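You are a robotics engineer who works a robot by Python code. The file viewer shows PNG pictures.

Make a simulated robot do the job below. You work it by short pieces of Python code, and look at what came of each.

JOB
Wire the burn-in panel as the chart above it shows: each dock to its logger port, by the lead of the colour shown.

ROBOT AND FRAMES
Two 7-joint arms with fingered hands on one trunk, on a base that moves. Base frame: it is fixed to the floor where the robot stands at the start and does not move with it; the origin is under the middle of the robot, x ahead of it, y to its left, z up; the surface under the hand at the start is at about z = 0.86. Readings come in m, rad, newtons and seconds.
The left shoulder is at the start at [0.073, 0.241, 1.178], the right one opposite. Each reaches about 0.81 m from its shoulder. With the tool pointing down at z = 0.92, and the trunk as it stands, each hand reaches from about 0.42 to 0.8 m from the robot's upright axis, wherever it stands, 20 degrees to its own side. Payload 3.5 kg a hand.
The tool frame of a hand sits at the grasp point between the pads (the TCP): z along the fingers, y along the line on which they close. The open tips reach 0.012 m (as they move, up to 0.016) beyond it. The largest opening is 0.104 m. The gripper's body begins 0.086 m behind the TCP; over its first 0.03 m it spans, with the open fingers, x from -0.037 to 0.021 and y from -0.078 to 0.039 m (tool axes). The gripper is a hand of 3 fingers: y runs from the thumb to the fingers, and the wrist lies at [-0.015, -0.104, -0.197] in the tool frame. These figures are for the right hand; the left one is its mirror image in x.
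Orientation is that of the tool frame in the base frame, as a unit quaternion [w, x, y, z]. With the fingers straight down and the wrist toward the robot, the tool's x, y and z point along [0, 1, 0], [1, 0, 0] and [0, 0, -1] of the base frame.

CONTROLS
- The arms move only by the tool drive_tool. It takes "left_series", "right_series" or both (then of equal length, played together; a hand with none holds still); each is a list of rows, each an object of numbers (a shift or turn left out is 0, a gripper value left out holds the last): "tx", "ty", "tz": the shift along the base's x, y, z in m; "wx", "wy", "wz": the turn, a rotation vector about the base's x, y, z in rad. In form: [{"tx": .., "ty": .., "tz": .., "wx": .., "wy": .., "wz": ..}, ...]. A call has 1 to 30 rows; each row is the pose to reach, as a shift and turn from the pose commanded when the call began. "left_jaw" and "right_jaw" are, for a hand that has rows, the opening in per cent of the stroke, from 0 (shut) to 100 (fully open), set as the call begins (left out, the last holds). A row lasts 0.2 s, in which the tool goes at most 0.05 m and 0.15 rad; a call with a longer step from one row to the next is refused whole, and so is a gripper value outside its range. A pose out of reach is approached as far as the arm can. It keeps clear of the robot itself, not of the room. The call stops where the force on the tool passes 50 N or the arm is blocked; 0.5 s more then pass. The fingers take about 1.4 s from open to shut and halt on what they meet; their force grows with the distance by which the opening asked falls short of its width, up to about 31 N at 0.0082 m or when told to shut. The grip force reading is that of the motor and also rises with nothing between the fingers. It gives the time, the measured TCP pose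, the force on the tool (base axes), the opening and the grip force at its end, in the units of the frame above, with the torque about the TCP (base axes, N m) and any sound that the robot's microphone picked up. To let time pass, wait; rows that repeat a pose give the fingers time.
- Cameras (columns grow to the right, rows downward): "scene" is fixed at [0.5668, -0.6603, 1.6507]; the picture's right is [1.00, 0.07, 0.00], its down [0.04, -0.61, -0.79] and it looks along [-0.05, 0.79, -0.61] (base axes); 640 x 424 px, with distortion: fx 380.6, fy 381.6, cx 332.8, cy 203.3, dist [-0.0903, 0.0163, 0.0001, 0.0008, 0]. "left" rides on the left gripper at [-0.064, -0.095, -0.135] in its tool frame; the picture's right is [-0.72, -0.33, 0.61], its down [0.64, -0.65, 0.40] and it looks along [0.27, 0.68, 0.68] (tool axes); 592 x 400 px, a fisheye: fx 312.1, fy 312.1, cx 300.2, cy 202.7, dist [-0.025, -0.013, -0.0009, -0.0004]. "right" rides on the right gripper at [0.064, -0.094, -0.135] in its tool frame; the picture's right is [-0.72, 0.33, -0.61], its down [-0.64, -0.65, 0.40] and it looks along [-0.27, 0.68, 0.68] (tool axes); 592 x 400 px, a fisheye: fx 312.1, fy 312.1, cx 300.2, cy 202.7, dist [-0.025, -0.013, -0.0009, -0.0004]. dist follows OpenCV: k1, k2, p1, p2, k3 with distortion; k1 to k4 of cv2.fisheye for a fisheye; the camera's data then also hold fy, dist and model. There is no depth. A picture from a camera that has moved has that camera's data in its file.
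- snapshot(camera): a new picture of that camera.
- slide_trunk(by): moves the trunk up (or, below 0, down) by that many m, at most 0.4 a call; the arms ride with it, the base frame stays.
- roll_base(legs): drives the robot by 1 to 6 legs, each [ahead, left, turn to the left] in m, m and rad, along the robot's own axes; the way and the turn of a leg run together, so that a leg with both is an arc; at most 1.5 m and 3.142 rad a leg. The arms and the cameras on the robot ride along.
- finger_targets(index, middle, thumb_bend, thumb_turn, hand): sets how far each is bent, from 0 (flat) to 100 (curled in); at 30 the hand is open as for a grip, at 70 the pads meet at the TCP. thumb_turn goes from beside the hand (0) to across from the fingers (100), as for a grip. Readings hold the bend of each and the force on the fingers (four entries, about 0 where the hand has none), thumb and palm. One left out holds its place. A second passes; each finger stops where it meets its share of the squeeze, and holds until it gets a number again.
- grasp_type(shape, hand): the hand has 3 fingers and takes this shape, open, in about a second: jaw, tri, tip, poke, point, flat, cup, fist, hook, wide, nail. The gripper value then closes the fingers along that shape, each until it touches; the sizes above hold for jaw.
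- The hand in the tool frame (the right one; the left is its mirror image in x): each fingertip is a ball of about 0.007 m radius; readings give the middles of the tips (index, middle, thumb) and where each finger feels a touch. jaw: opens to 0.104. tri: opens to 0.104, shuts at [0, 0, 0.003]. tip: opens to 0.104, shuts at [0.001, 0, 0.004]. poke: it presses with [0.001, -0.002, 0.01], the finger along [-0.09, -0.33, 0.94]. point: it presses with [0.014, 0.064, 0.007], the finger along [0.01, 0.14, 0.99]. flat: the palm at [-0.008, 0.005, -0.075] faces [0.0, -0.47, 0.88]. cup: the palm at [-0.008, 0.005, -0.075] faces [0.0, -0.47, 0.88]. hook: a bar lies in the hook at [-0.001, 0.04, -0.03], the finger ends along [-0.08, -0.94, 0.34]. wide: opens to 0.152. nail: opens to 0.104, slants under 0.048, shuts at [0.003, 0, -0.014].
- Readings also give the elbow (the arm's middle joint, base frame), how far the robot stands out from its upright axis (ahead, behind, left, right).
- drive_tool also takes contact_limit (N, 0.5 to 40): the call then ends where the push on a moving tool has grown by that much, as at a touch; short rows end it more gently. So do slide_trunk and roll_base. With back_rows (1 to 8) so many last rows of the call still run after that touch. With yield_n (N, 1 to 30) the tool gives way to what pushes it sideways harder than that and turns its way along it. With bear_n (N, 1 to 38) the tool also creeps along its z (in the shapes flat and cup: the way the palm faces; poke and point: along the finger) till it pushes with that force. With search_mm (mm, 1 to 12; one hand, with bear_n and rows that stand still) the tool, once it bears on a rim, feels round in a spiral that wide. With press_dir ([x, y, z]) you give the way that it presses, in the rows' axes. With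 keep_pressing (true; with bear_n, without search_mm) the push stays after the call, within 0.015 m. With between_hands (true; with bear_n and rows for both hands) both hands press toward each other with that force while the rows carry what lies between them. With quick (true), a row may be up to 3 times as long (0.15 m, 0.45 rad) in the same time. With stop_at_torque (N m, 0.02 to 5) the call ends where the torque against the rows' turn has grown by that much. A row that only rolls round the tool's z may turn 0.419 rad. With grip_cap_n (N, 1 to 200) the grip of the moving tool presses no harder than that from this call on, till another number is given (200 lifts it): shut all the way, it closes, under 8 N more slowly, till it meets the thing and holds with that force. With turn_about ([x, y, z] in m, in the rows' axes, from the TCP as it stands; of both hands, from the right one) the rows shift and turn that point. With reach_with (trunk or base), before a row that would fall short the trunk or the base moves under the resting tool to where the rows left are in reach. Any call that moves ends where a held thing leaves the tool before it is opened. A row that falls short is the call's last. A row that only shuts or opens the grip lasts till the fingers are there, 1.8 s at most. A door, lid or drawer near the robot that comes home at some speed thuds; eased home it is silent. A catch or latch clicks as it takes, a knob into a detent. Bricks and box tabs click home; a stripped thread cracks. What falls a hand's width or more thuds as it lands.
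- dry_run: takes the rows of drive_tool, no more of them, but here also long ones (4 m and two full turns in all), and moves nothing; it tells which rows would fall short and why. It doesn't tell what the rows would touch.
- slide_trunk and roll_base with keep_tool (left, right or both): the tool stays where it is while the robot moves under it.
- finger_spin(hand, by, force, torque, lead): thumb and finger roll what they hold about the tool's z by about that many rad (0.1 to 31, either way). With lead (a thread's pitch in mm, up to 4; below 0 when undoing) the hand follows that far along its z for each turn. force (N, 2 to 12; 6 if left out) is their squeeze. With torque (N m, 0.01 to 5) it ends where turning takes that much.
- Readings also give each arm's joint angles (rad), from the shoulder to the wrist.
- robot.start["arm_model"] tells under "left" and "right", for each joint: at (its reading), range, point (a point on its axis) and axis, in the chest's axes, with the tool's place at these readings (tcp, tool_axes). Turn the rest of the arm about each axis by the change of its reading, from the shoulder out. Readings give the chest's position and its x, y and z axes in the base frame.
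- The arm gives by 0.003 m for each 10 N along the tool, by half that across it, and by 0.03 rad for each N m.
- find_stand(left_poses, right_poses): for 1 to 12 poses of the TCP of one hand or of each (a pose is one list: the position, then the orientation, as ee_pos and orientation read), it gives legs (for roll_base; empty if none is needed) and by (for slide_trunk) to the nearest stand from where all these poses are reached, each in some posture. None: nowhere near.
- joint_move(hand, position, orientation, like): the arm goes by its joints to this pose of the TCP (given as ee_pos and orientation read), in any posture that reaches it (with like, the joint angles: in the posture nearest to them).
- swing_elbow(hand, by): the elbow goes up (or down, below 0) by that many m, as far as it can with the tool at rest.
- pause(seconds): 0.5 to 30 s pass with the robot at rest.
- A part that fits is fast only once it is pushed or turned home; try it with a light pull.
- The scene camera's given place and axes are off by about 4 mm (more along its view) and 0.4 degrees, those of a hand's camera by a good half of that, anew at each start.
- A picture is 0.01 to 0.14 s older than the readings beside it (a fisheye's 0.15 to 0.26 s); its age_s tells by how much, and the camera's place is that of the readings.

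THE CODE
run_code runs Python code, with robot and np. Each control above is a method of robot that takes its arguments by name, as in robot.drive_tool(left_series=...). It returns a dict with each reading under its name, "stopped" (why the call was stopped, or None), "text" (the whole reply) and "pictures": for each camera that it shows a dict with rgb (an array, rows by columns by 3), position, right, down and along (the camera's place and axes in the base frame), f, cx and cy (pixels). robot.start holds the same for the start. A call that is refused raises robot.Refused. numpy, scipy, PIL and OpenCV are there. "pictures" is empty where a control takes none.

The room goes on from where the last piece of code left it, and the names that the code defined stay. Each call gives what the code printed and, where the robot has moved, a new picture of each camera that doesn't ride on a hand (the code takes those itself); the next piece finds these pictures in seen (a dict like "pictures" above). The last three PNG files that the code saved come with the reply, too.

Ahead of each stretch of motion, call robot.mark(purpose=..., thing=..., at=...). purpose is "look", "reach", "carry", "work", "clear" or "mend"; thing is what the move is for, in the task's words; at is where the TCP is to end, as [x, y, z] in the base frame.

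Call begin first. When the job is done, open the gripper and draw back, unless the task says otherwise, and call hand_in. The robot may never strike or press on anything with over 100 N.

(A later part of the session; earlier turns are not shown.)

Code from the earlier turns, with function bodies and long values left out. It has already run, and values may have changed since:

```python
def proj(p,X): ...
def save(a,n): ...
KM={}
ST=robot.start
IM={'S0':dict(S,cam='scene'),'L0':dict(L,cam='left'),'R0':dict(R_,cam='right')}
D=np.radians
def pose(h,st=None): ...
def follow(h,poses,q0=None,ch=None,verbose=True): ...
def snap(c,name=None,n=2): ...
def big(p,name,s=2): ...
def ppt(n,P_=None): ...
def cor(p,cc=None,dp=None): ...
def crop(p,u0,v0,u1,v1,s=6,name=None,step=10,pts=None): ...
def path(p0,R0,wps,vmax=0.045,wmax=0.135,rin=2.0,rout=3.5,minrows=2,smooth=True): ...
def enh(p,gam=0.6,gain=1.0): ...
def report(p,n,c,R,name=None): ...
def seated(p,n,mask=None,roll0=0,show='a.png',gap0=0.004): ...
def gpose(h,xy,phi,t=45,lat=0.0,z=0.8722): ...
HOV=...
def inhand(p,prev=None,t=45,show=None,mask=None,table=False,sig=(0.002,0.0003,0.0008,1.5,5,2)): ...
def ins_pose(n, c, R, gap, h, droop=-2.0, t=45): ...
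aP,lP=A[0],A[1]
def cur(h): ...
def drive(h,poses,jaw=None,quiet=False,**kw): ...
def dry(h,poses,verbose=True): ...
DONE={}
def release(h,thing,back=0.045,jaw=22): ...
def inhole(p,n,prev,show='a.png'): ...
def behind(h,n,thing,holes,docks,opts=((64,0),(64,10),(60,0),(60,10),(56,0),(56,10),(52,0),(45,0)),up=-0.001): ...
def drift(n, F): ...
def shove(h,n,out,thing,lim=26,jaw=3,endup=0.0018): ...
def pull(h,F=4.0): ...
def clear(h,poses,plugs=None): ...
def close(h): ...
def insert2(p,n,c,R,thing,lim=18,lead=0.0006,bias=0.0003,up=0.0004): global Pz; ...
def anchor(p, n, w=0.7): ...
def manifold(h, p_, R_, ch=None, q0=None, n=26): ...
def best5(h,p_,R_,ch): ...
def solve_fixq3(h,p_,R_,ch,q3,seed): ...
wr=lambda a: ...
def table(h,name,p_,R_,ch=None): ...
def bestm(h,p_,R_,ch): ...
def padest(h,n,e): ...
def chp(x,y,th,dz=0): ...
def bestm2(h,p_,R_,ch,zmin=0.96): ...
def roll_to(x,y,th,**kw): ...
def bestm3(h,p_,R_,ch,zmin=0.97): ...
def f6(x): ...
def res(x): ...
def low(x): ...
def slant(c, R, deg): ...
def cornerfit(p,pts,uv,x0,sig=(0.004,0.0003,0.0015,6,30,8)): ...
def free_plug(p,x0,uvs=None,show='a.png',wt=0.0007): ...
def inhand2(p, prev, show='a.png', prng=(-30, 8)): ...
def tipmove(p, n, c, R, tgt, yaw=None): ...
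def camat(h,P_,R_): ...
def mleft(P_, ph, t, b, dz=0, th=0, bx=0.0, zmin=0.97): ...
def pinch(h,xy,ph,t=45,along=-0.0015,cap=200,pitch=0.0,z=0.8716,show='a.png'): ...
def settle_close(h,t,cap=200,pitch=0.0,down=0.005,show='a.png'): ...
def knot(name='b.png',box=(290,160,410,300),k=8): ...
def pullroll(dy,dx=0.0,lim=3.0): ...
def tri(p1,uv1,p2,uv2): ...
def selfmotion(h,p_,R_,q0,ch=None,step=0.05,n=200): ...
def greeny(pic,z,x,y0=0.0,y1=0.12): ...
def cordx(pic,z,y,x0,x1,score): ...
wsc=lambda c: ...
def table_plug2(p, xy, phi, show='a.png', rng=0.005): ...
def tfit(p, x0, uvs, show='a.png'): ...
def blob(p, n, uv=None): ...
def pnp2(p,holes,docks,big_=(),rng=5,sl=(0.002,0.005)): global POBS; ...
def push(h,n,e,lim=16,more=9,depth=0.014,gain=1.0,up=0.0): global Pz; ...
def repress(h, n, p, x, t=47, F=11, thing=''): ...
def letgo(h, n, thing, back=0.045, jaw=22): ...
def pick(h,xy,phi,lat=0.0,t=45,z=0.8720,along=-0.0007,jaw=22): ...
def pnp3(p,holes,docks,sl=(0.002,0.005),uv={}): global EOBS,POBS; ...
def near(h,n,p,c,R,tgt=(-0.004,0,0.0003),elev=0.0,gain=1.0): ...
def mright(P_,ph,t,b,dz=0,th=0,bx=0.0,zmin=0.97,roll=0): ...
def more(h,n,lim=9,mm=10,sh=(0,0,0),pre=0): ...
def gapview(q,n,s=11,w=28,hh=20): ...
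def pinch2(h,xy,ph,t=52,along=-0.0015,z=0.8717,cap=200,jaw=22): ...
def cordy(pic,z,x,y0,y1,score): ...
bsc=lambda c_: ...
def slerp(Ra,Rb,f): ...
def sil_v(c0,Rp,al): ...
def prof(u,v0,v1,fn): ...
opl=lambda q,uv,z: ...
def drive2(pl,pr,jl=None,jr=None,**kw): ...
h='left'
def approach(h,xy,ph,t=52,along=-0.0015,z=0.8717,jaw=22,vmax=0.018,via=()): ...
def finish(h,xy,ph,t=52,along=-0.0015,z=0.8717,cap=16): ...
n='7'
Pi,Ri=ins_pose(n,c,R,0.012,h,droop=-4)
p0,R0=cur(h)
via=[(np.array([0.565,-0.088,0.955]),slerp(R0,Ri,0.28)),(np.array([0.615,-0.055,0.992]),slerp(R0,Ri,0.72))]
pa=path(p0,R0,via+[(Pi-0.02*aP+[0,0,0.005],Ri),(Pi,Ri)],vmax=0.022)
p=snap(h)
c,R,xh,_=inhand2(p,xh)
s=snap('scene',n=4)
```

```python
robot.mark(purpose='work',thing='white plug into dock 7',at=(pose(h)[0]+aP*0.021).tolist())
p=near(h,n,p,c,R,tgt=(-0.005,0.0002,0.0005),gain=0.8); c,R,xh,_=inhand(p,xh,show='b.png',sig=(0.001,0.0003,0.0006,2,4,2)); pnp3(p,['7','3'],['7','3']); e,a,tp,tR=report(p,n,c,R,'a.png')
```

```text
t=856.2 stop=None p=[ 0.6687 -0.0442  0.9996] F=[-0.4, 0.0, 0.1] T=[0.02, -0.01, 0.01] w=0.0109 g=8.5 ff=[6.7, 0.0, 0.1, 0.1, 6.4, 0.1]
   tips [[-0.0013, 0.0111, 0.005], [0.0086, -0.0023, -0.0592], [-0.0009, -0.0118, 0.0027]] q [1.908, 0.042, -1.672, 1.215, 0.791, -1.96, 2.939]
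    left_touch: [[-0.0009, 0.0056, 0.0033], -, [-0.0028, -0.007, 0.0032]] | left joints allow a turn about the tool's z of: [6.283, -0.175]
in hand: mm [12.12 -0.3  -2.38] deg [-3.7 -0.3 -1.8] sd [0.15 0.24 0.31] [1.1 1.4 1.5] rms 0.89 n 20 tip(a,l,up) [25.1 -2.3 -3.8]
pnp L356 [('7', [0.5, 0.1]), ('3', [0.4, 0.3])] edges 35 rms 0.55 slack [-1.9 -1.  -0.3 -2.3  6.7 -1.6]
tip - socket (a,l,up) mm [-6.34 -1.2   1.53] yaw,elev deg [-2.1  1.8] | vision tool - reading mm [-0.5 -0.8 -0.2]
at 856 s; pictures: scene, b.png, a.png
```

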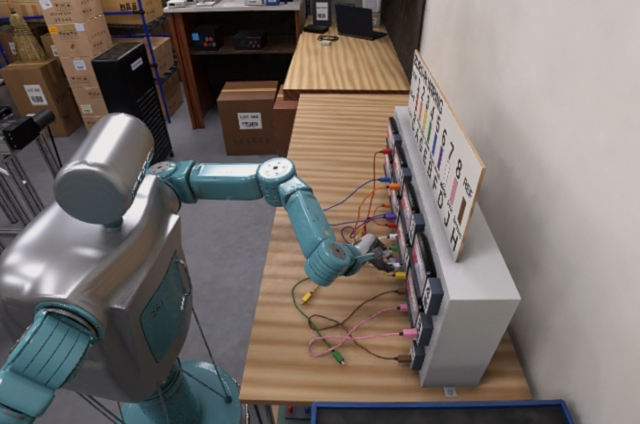

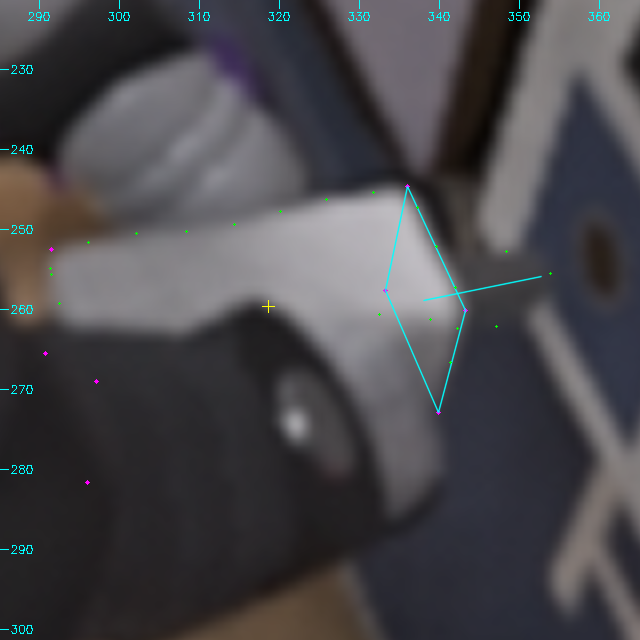

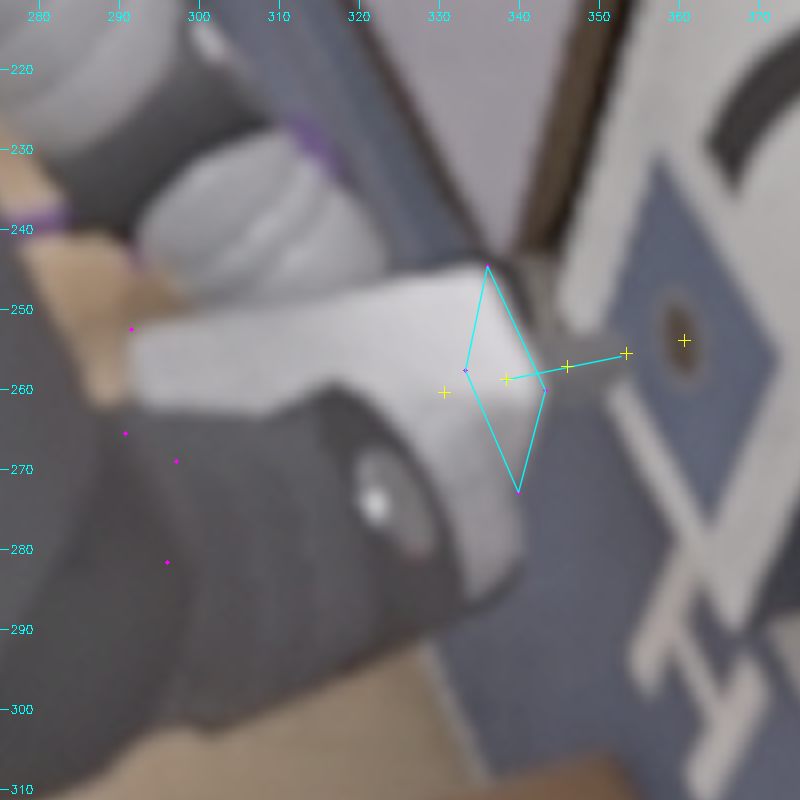

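```python
ok,d=push(h,n,e,lim=6,gain=0.85)
p=snap(h); pnp3(p,['3'],['7','3']); c,R,xh,a,gap=inhole(p,n,xh)
```

```text
t=858.4 stop=stopped in row 8 (left hand): the force on the tool changed by as much as was asked; the commanded pose now lies on the row's line, as far along as the tool got p=[ 0.6782 -0.0436  0.9968] F=[-3.1, 1.0, 1.3] T=[0.0, -0.02, -0.03] w=0.0097 g=17.1 ff=[14.6, 0.0, 0.0, 0.1, 14.6, 0.0]
   tips [[-0.0013, 0.0111, 0.005], [0.0086, -0.0023, -0.0592], [-0.0018, -0.0109, 0.0021]] q [1.899, 0.03, -1.672, 1.168, 0.777, -1.932, 2.915]
    left_touch: [[-0.0012, 0.0076, 0.0036], -, [-0.0004, -0.0058, 0.0032]] | left joints allow a turn about the tool's z of: [6.283, -0.175] | stopped in row 8 (left hand): the force on the tool changed by as much as was asked; the commanded pose now lies on the row's line, as far along as the tool got
depth,l,up mm [ 3.2 -1.  -1.5] pad [-18.2   1.7   0.6] [-3.   1.2  1.3] no snap
F [-3.   1.2  1.3] M at mouth [-0.002  0.002 -0.052]
pnp L357 [('3', [0.4, 0.4])] edges 36 rms 0.40 slack [ 0.1  0.2  0.8  2.2  1.4 -0.6]
in hole: gap 6.9 mm, at mouth [0.3 0.1] yaw,elev [-3.1  4.4] in hand [11.5 -0.4 -2.8] [-4.9 -3.1 -1.5] rms 0.86
at 858 s; pictures: scene, a.png
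```

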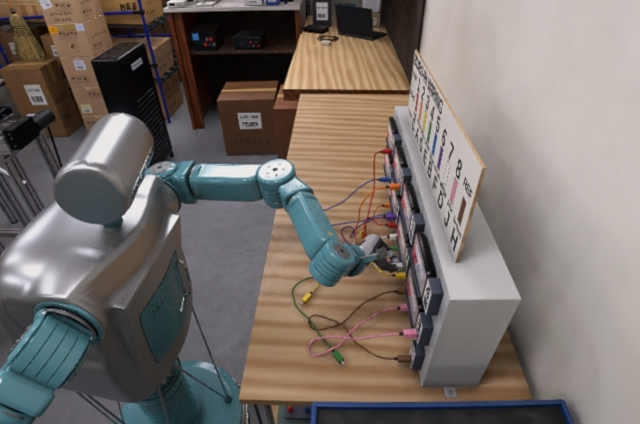

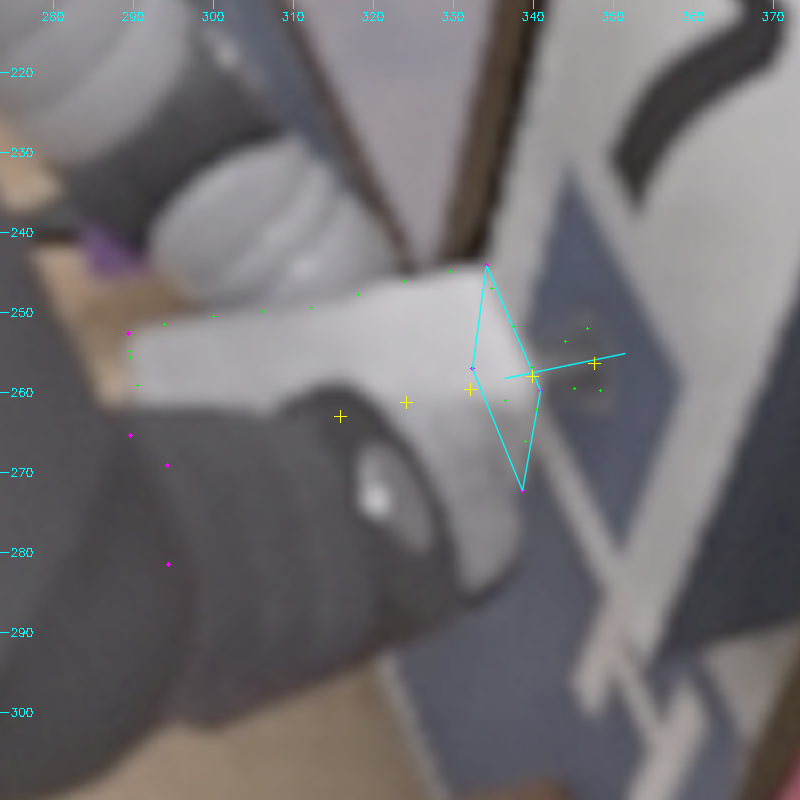

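```python
ok,d=more(h,n,lim=12,mm=15,sh=(0,-0.0004,0.0013),pre=1)
p=snap(h); pnp3(p,['3'],['7','3']); c,R,xh,a,gap=inhole(p,n,xh)
```

```text
t=861.1 stop=stopped in row 11 (left hand): the force on the tool changed by as much as was asked; the commanded pose now lies on the row's line, as far along as the tool got p=[ 0.6861 -0.0442  0.9995] F=[-5.8, -0.2, 0.2] T=[0.04, 0.01, 0.02] w=0.0104 g=18.0 ff=[16.5, 0.1, 0.0, 0.1, 16.4, 0.0]
   tips [[-0.0013, 0.0111, 0.005], [0.0086, -0.0023, -0.0592], [-0.0007, -0.0107, 0.0022]] q [1.897, 0.005, -1.667, 1.103, 0.768, -1.911, 2.88]
    left_touch: [[-0.0011, 0.007, 0.0043], -, [-0.0012, -0.0062, 0.0021]] | left joints allow a turn about the tool's z of: [6.283, -0.524] | heard: snap | stopped in row 11 (left hand): the force on the tool changed by as much as was asked; the commanded pose now lies on the row's line, as far along as the tool got
depth,l,up mm [11.  -2.1  1.2] pad [-10.5   0.5   3.2] [-5.8  0.1  0.2] SNAP
F [-5.8  0.1  0.2] M at mouth [ 0.04  -0.017  0.018]
pnp L358 [('3', [0.6, 0.4])] edges 32 rms 0.42 slack [ 0.3  0.1 -0.3  0.4  1.2  0.7]
in hole: gap 1.4 mm, at mouth [0.2 0.4] yaw,elev [-1.  -1.5] in hand [10.1 -0.1 -2.6] [-3.1  2.4 -1.8] rms 0.93
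at 861 s; pictures: scene, a.png
```

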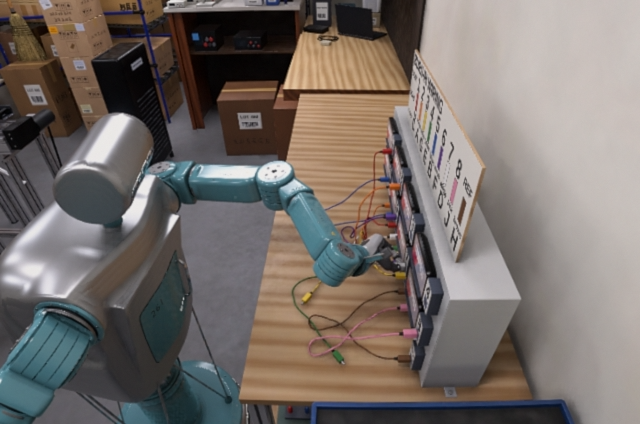

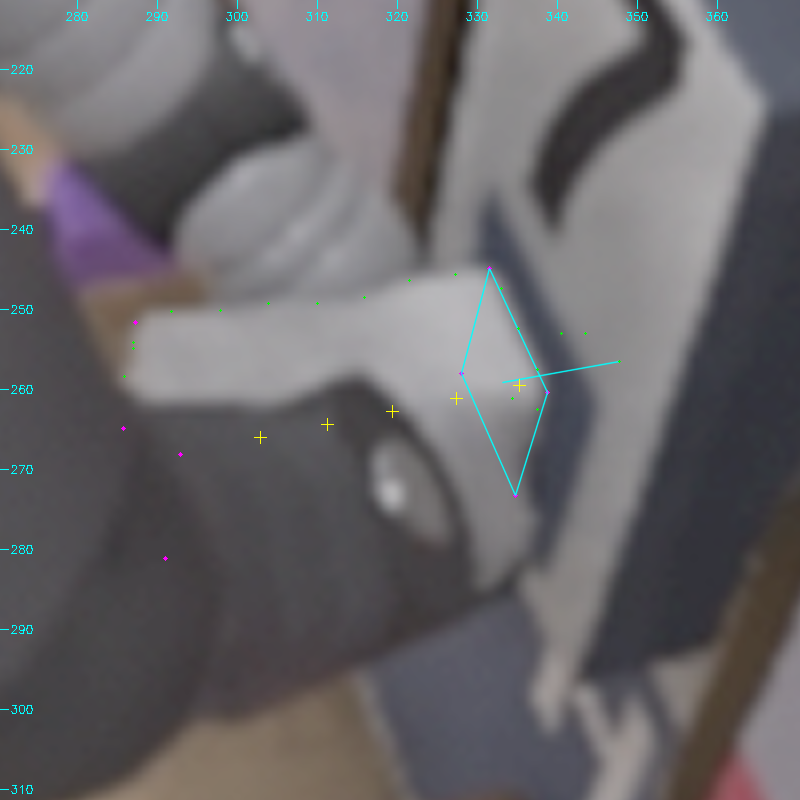

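```python
f=pull(h,2.5)
p=snap(h); pnp3(p,['3'],['7','3']); c,R,xh,a,gap=inhole(p,n,xh,show=None)
if gap<0.0022:
    release(h,'white plug'); p=snap(h,n=3); pnp3(p,['3'],['7','3']); x,b=seated(p,n,HOV[h],0,gap0=0.001,show='a.png'); big(p,'b.png'); DONE['7']=x
```

```text
pull: cmd 4.2 mm, moved 3.0 mm, force along 2.3 N [ 2.3 -2.1  0.1] None []
pnp L359 [('3', [0.6, 0.5])] edges 32 rms 0.43 slack [-0.2 -1.   0.2  1.2  1.8 -0.4]
in hole: gap 3.9 mm, at mouth [0.3 0. ] yaw,elev [ 3.  -1.8] in hand [ 9.6 -0.2 -2.3] [ 1.1  3.1 -3.3] rms 1.02
at 862 s; pictures: scene
```

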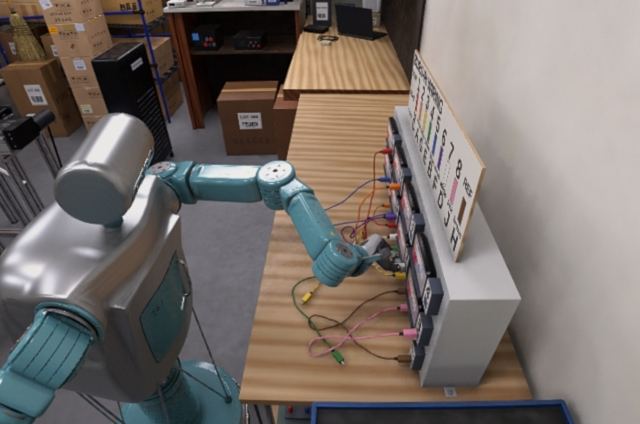

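```python
c,R,xh2,a,gap=inhole(p,n,np.r_[0.0122,-0.0002,-0.0024,D(-1),D(2),D(-2)],show='a.png')
pp=IM['L358']; b1=crop(enh(pp),275,225,365,295,s=9,pts=[proj(cor(pp),ppt(n))]); b2=crop(enh(p),275,225,365,295,s=9,pts=[proj(cor(p),ppt(n))]); save(np.vstack([b1,b2]),'b.png')
s=snap('scene',n=8); crop(s,380,250,415,285,s=24,name='c.png',step=5,pts=[proj(cor(s),ppt(n)),proj(cor(s),ppt(n)-0.0277*aP)])
```

```text
in hole: gap 1.4 mm, at mouth [-0.1  0.3] yaw,elev [0.8 0.1] in hand [12.  -0.  -2.5] [-1.1  1.  -4.3] rms 0.95
at 862 s; pictures: a.png, b.png, c.png
```

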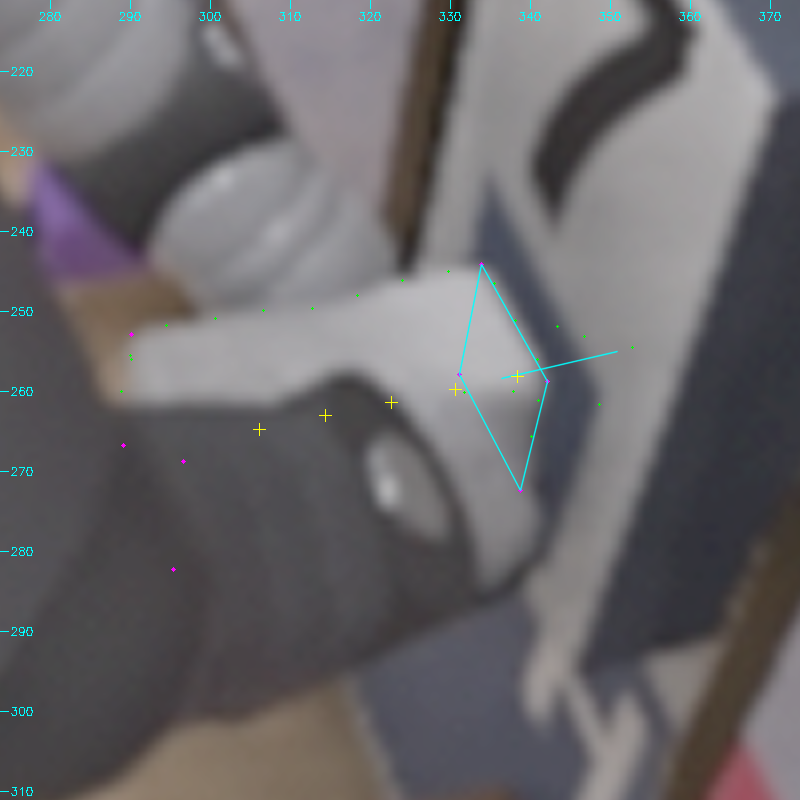

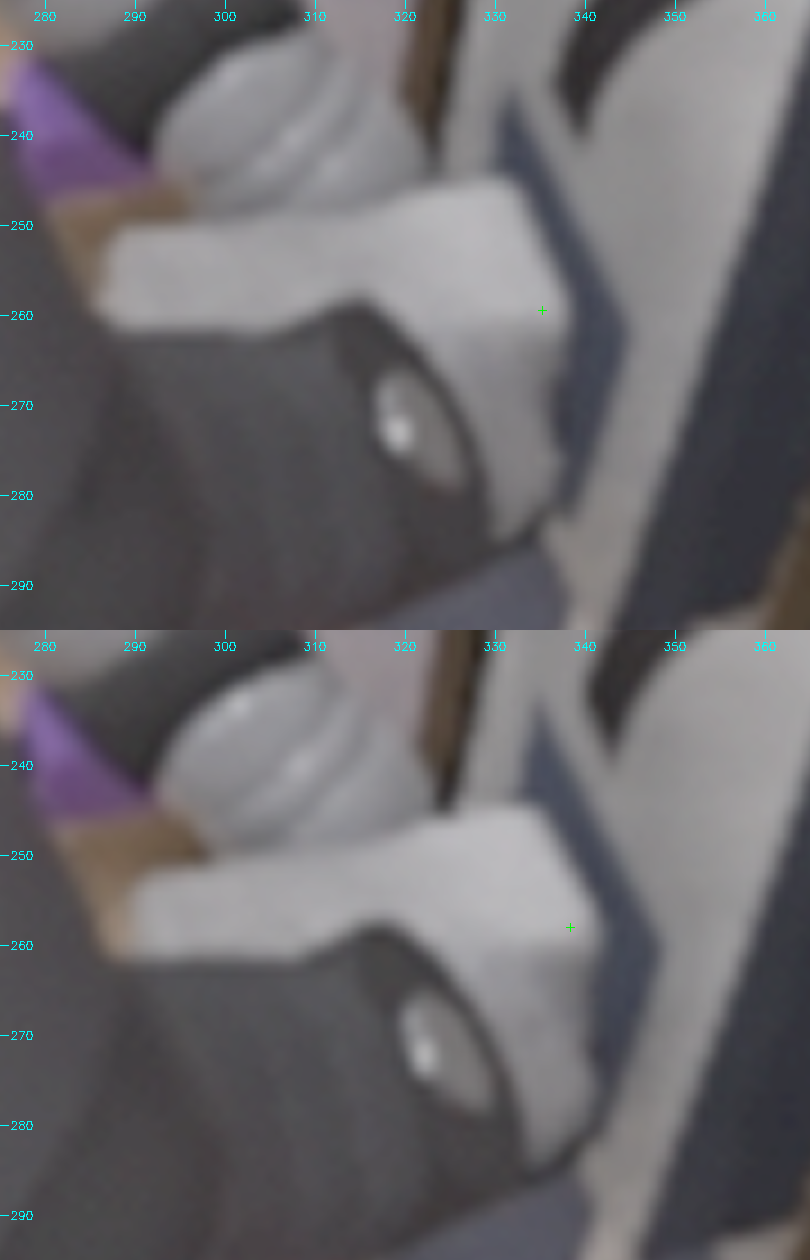

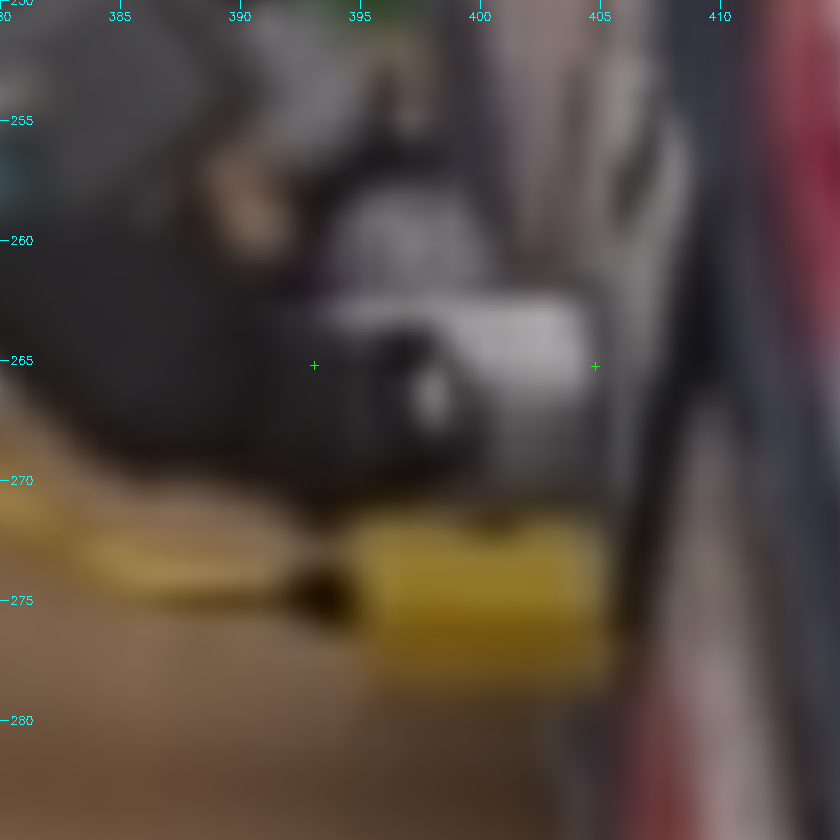

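```python
release(h,'white plug'); p=snap(h,n=3); pnp3(p,['3'],['7','3']); x,b=seated(p,n,HOV[h],0,gap0=0.001,show='a.png'); big(p,'b.png'); DONE['7']=x
```

```text
t=864.2 stop=None p=[ 0.6505 -0.0476  1.0292] F=[0.8, -0.5, 0.2] T=[0.0, 0.02, 0.02] w=0.0236 g=0.0 ff=[0.0, 0.1, 0.0, 0.1, 0.0, 0.0]
   tips [[0.0, 0.0183, 0.0041], [0.0085, -0.004, -0.0478], [-0.0004, -0.0194, 0.0026]] q [1.991, 0.058, -1.684, 1.297, 0.883, -2.012, 2.972]
    left joints allow a turn about the tool's z of: [2.967, 0.0]
pnp L361 [('3', [0.4, 0.4])] edges 36 rms 0.39 slack [-1.4 -0.5  0.4 -1.5  3.5 -2.5]
seated 7 gap,l,up mm [ 1.57 -0.16  0.04] deg [ 0.5  0.3 -1.4] sd [0.3  0.22 0.35] [1.2 2.  1. ] rms 0.55
at 864 s; pictures: scene, a.png, b.png
```

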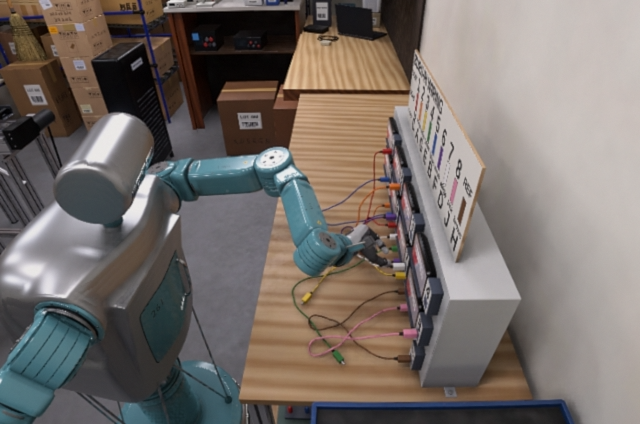

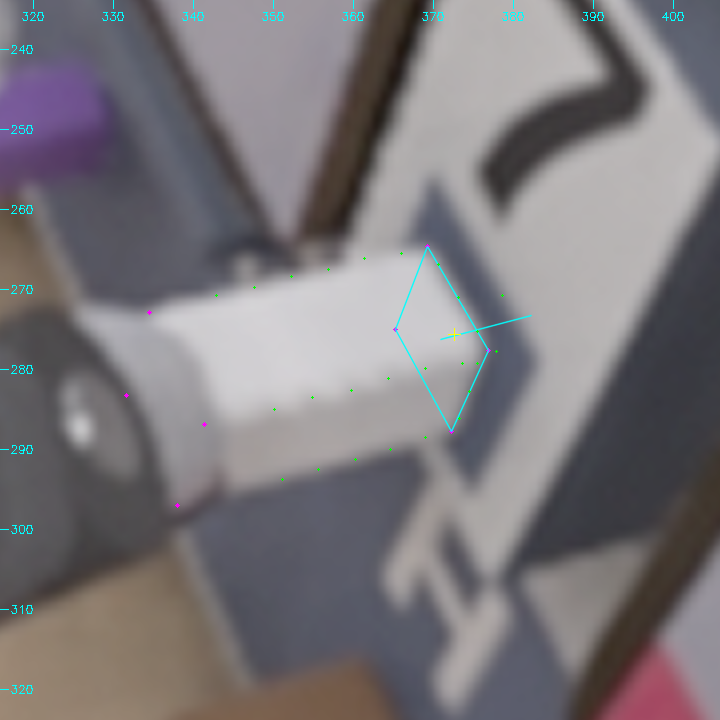

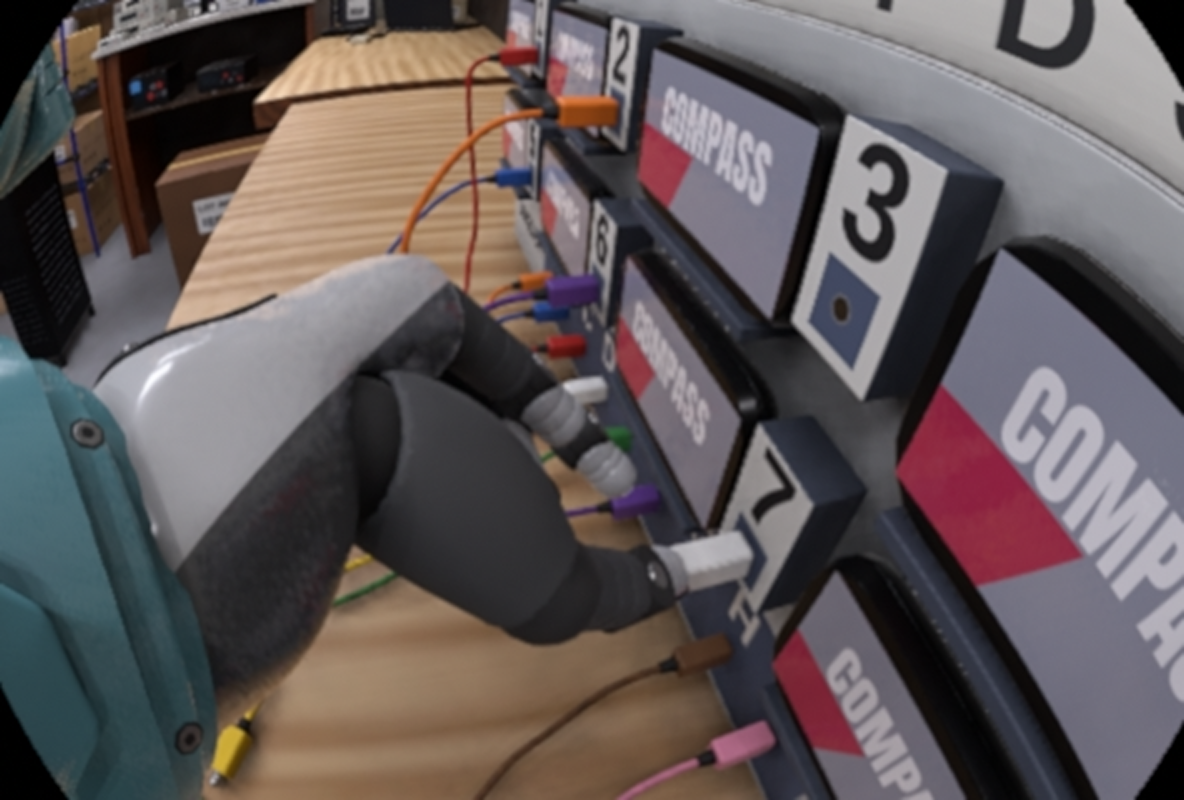

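```python
s=snap('scene',n=8); sc=cor(s); crop(s,285,270,335,315,s=18,name='b.png',step=5)
a_=opl(sc,(305.0,301.0),0.867) ; b_=opl(sc,(310.0,293.0),0.867); yxy=((a_+b_)/2)[:2]; yph=np.degrees(np.arctan2(*(a_-b_)[1::-1])); print(yxy,yph)
crop(p,95,345,140,398,s=16,name='c.png',step=5)
xy_=table_plug2(p,yxy,yph,show='a.png',rng=0.006)
for bb in (-0.1435,-0.1,-0.06): print(bb,mleft(np.r_[yxy,0.872],-112,52,bb))
```

```text
[ 0.4664 -0.0513] -110.30425090461519
[(-30, 0.68), (-15, 0.66), (0, 0.64), (15, 0.63), (30, 0.65), (45, 0.66)]
plug centre [ 0.4735 -0.0559] phi,roll,pitch [-117.4  -28.5    0.6] rms 0.79 n 42
-0.1435 0.47 [ 0.98  1.02 -1.    2.04 -1.54  0.62 -2.53] el [ 0.24 -0.34  0.98]
-0.1 0.46 [ 1.22  0.95 -1.3   2.05 -1.72  0.5  -2.28] el [ 0.27 -0.37  1.  ]
-0.06 0.47 [ 1.71  0.82 -1.9   2.04 -2.13  0.21 -1.65] el [ 0.33 -0.38  1.07]
at 864 s; pictures: b.png, c.png, a.png
```

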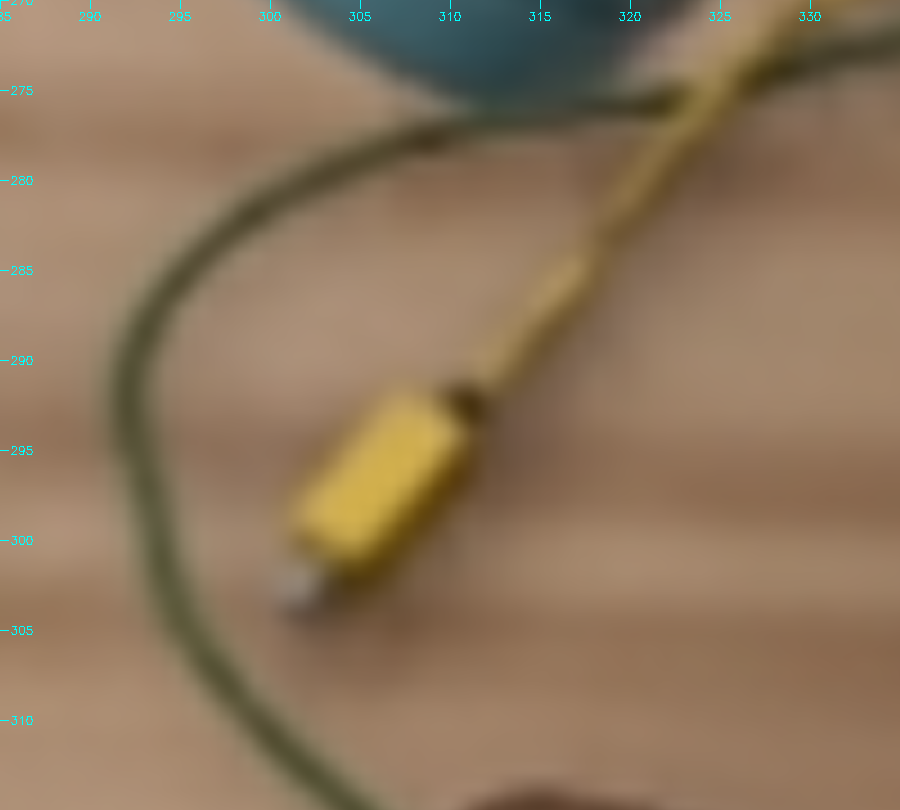

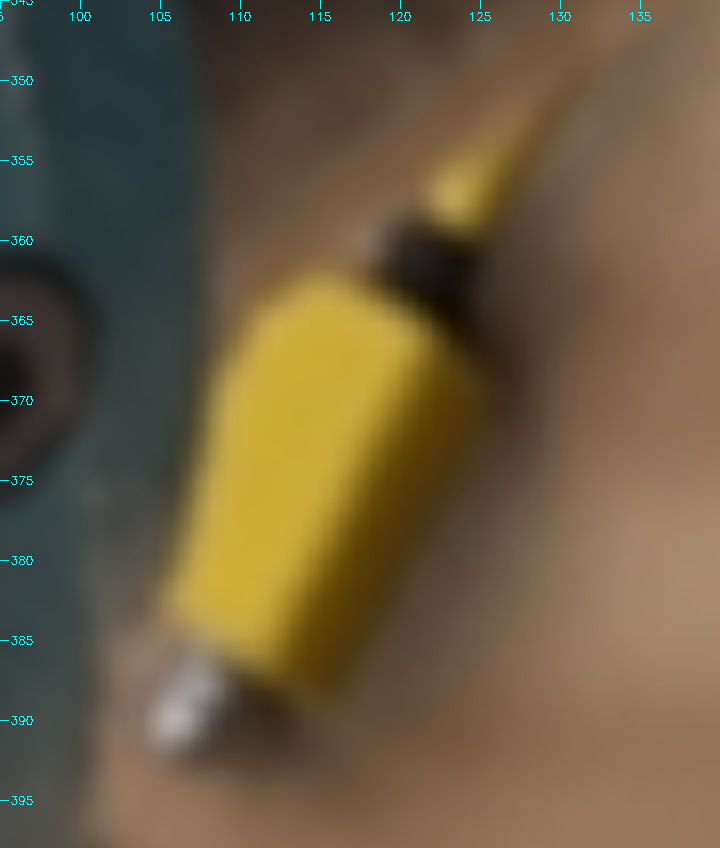

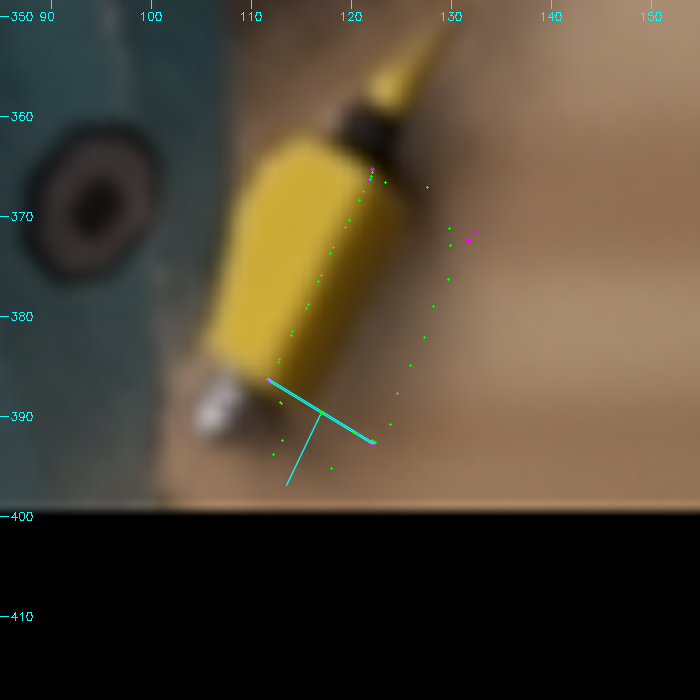

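```python
a_=opl(sc,(303.3,300.3),0.867) ; b_=opl(sc,(309.3,293.4),0.867); yxy=((a_+b_)/2)[:2]; yph=np.degrees(np.arctan2(*(a_-b_)[1::-1])); print(yxy,yph)
G,Rg=gpose(h,yxy,yph,52); Hv=G+[0,0,0.04]-0.028*Rg[:,2]*[1,1,0]; p0,R0=cur(h)
pa=path(p0,R0,[(np.array([0.605,-0.06,1.045]),slerp(R0,Rg,0.22)),(np.array([0.54,-0.045,1.0]),slerp(R0,Rg,0.65)),(Hv+[0.008,0.008,0.03],slerp(R0,Rg,0.96)),(Hv,Rg)],vmax=0.03)
print(len(pa)); r=dry(h,pa+[(G,Rg)]); follow(h,pa)
if 'every row' in r['text']:
    robot.mark(purpose='reach',thing='yellow plug',at=G.tolist()); drive(h,pa); print(ST['left_elbow'])
    p=snap(h); big(p,'b.png'); xy_=table_plug2(p,yxy,yph,show='a.png',rng=0.004); s=snap('scene',n=4); crop(s,310,200,440,320,s=8,name='c.png')
```

```text
[ 0.4633 -0.0511] -118.76259143762273
20
every row is in reach
  max err 0.0041 min margin 0.00 end q [ 0.91  0.9  -0.68  1.89  1.76 -0.98  0.4 ] elbow [0.239 0.32  0.96 ]
t=868.3 stop=None p=[ 0.4764 -0.0298  0.9129] F=[0.1, -0.5, -0.7] T=[0.0, -0.01, -0.02] w=0.0236 g=0.1 ff=[0.1, 0.0, 0.0, 0.1, 0.0, 0.0]
   tips [[0.0, 0.0183, 0.0041], [0.0085, -0.004, -0.0478], [-0.0004, -0.0194, 0.0026]] q [1.644, 1.077, -1.644, 1.883, 2.304, -0.567, 0.099]
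    left joints allow a turn about the tool's z of: [2.094, -3.142]
[0.2565, 0.3478, 1.0735]
[(-30, 0.59), (-15, 0.61), (0, 0.63), (15, 0.6), (30, 0.57), (45, 0.59)]
plug centre [ 0.4628 -0.052 ] phi,roll,pitch [-117.8   -2.9    0.5] rms 0.84 n 14
at 868 s; pictures: scene, b.png, a.png, c.png
```

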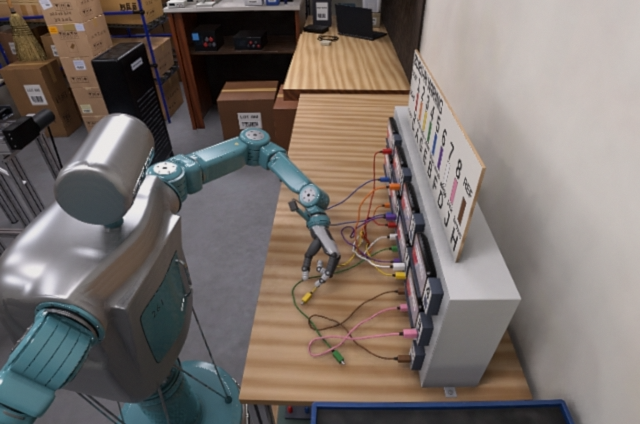

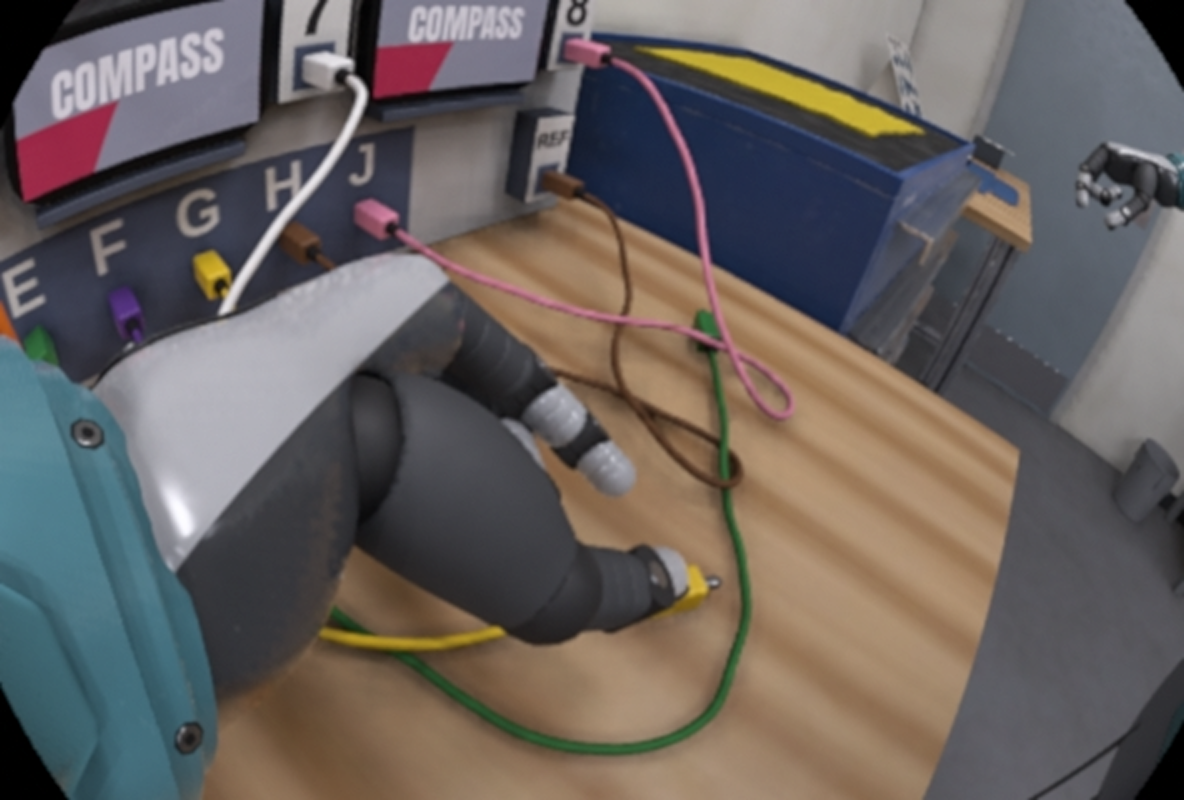

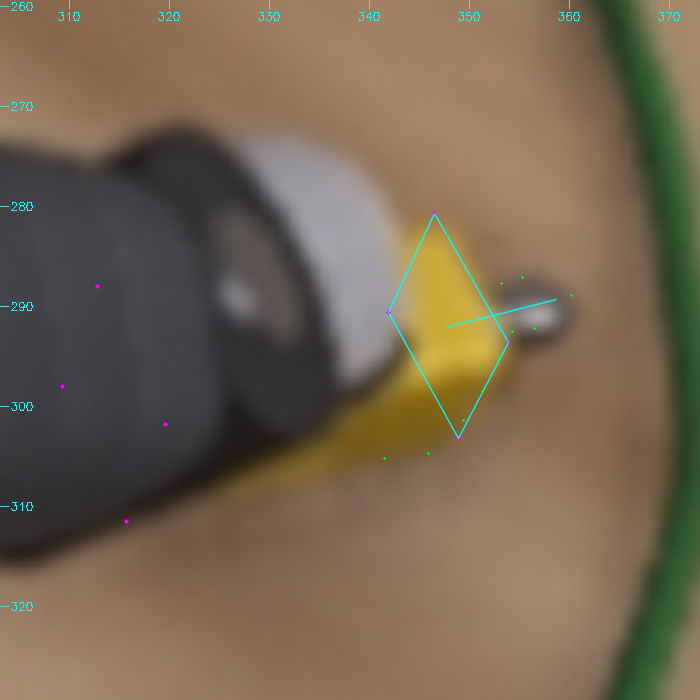

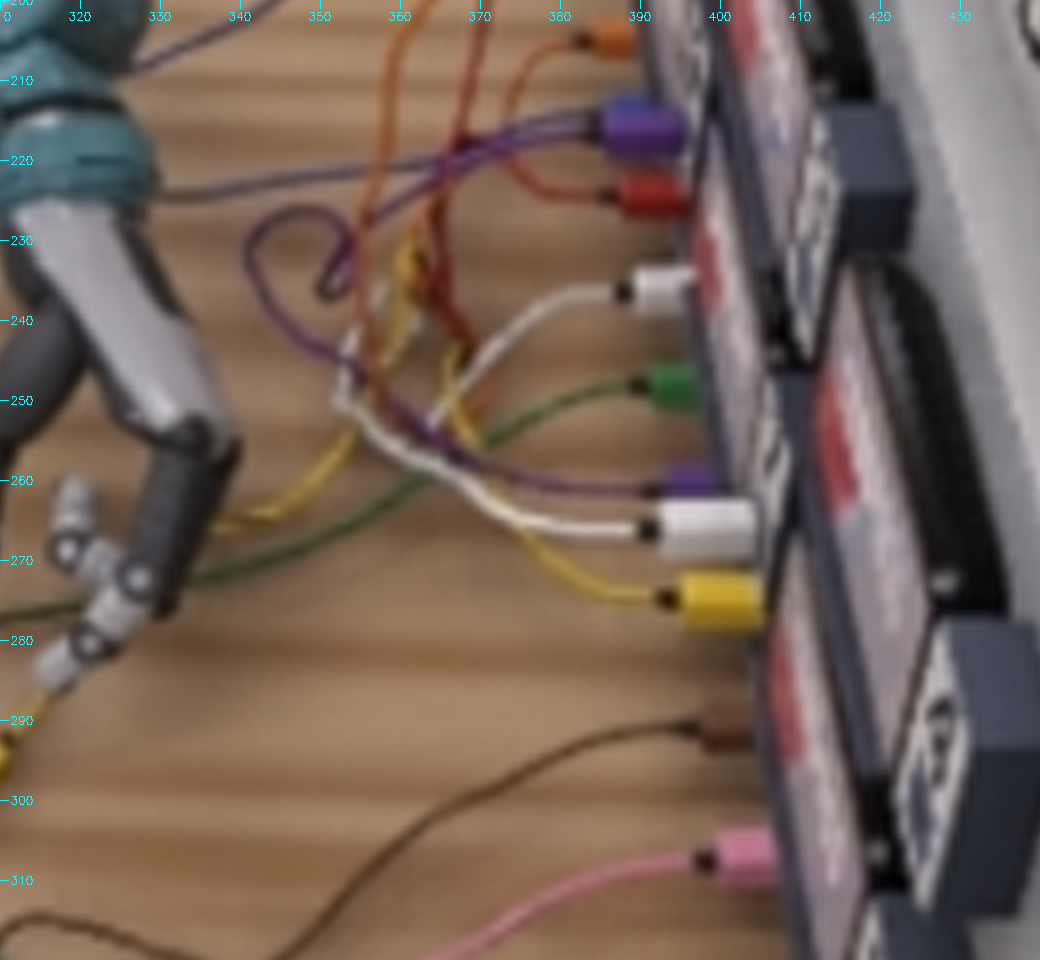

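```python
ph=-118.2
p=approach(h,xy_[:2],ph,52,along=-0.002,vmax=0.014); xy2=table_plug2(p,xy_[:2],ph,show='a.png',rng=0.003); big(p,'b.png')
```

```text
every row is in reach
t=870.1 stop=None p=[ 0.4652 -0.047   0.8767] F=[0.2, 0.8, -0.4] T=[0.01, -0.01, 0.03] w=0.0236 g=0.0 ff=[0.1, 0.1, 0.0, 0.0, 0.0, 0.0]
   tips [[0.0, 0.0183, 0.0041], [0.0085, -0.004, -0.0478], [-0.0004, -0.0194, 0.0026]] q [1.573, 1.044, -1.679, 1.913, 2.236, -0.456, 0.11]
    left joints allow a turn about the tool's z of: [2.269, -3.316]
left to go mm [ 0.6 -1.7 -5. ] [0.2602, 0.3425, 1.06]
[(-30, 0.67), (-15, 0.67), (0, 0.68), (15, 0.67), (30, 0.66), (45, 0.67)]
plug centre [ 0.462  -0.0497] phi,roll,pitch [-118.6    1.4    0.4] rms 0.80 n 20
at 870 s; pictures: scene, a.png, b.png
```

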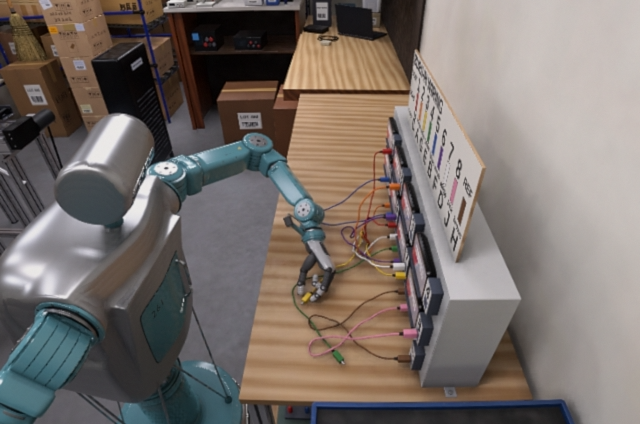

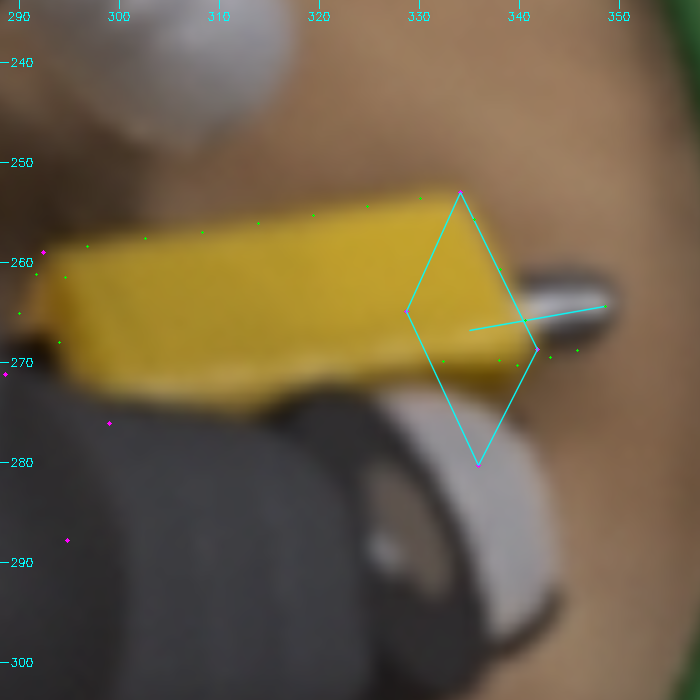

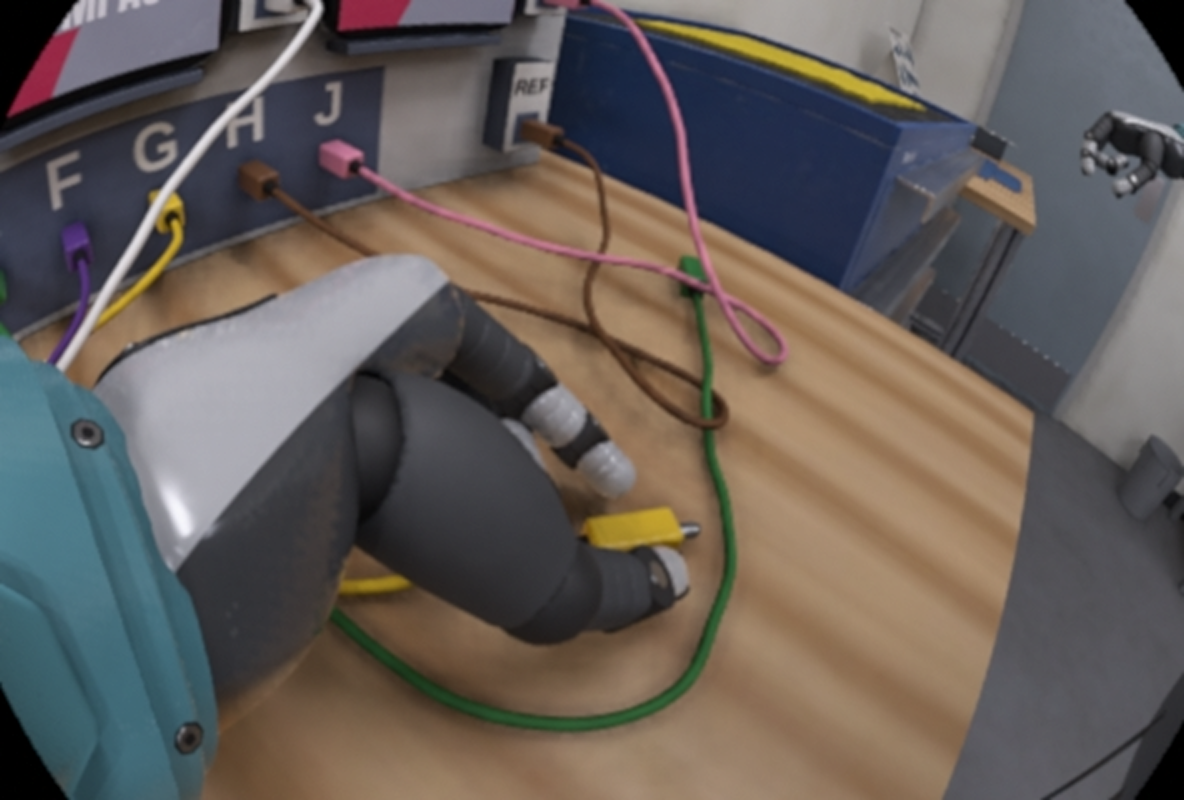

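```python
def finish(h,xy,ph,t=52,along=-0.002,z=0.8715,cap=16):
    G,Rg=gpose(h,xy,ph,t,0,z); G=G+along*np.array([np.cos(D(ph)),np.sin(D(ph)),0]); p0,R0=cur(h)
    d=np.clip(G-pose(h)[0],-0.007,0.007)
    drive(h,[(p0+d*0.55,Rg),(p0+d*0.9,Rg),(p0+d,Rg),(p0+d,Rg)],quiet=True); off=pose(h)[0]-G; print('off mm',(off*1e3).round(1),ST[h+'_finger forces'],ST[h+'_contact_force'])
    if off[2]>0.001:
        p0,R0=cur(h); drive(h,[(p0-off*0.4,R0),(p0-off*0.6,R0),(p0-off*0.6,R0)],quiet=True); off=pose(h)[0]-G; print('off mm',(off*1e3).round(1),ST[h+'_finger forces'])
    if abs(off[2])>0.0016: return None
    return settle_close(h,t,cap=cap,down=0)
res=finish(h,xy2[:2],-118.4)
if res: c,R,xh=res
```

```text
off mm [ 0.3 -0.   0.3] [0.1, 0.1, 0.0, 0.0, 0.0, 0.0] [-1.0, -0.7, -0.2]
t=873.0 stop=None p=[ 0.4652 -0.0464  0.8718] F=[-0.8, 0.2, 0.4] T=[-0.01, 0.0, -0.01] w=0.01 g=15.8 ff=[14.1, 0.0, 0.1, 0.1, 14.1, 0.0]
   tips [[-0.0014, 0.0114, 0.0045], [0.0086, -0.003, -0.0561], [-0.0004, -0.012, 0.0031]] q [1.555, 1.04, -1.674, 1.906, 2.238, -0.45, 0.094]
    left_mean force: [0.16, -0.03, -0.13] | left_touch: [[-0.0003, 0.0068, 0.0031], -, [0.0001, -0.0056, 0.0021]] | right_mean force: [-0.12, -0.2, 0.11] | left joints allow a turn about the tool's z of: [2.094, -3.316]
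in hand: mm [15.04 -0.19 -2.95] deg [-6.5  6.6  0.1] sd [0.2  0.32 0.4 ] [0.9 1.1 1.5] rms 0.92 n 22 tip(a,l,up) [26.6 -2.8 -7.7]
at 873 s; pictures: scene, a.png
```

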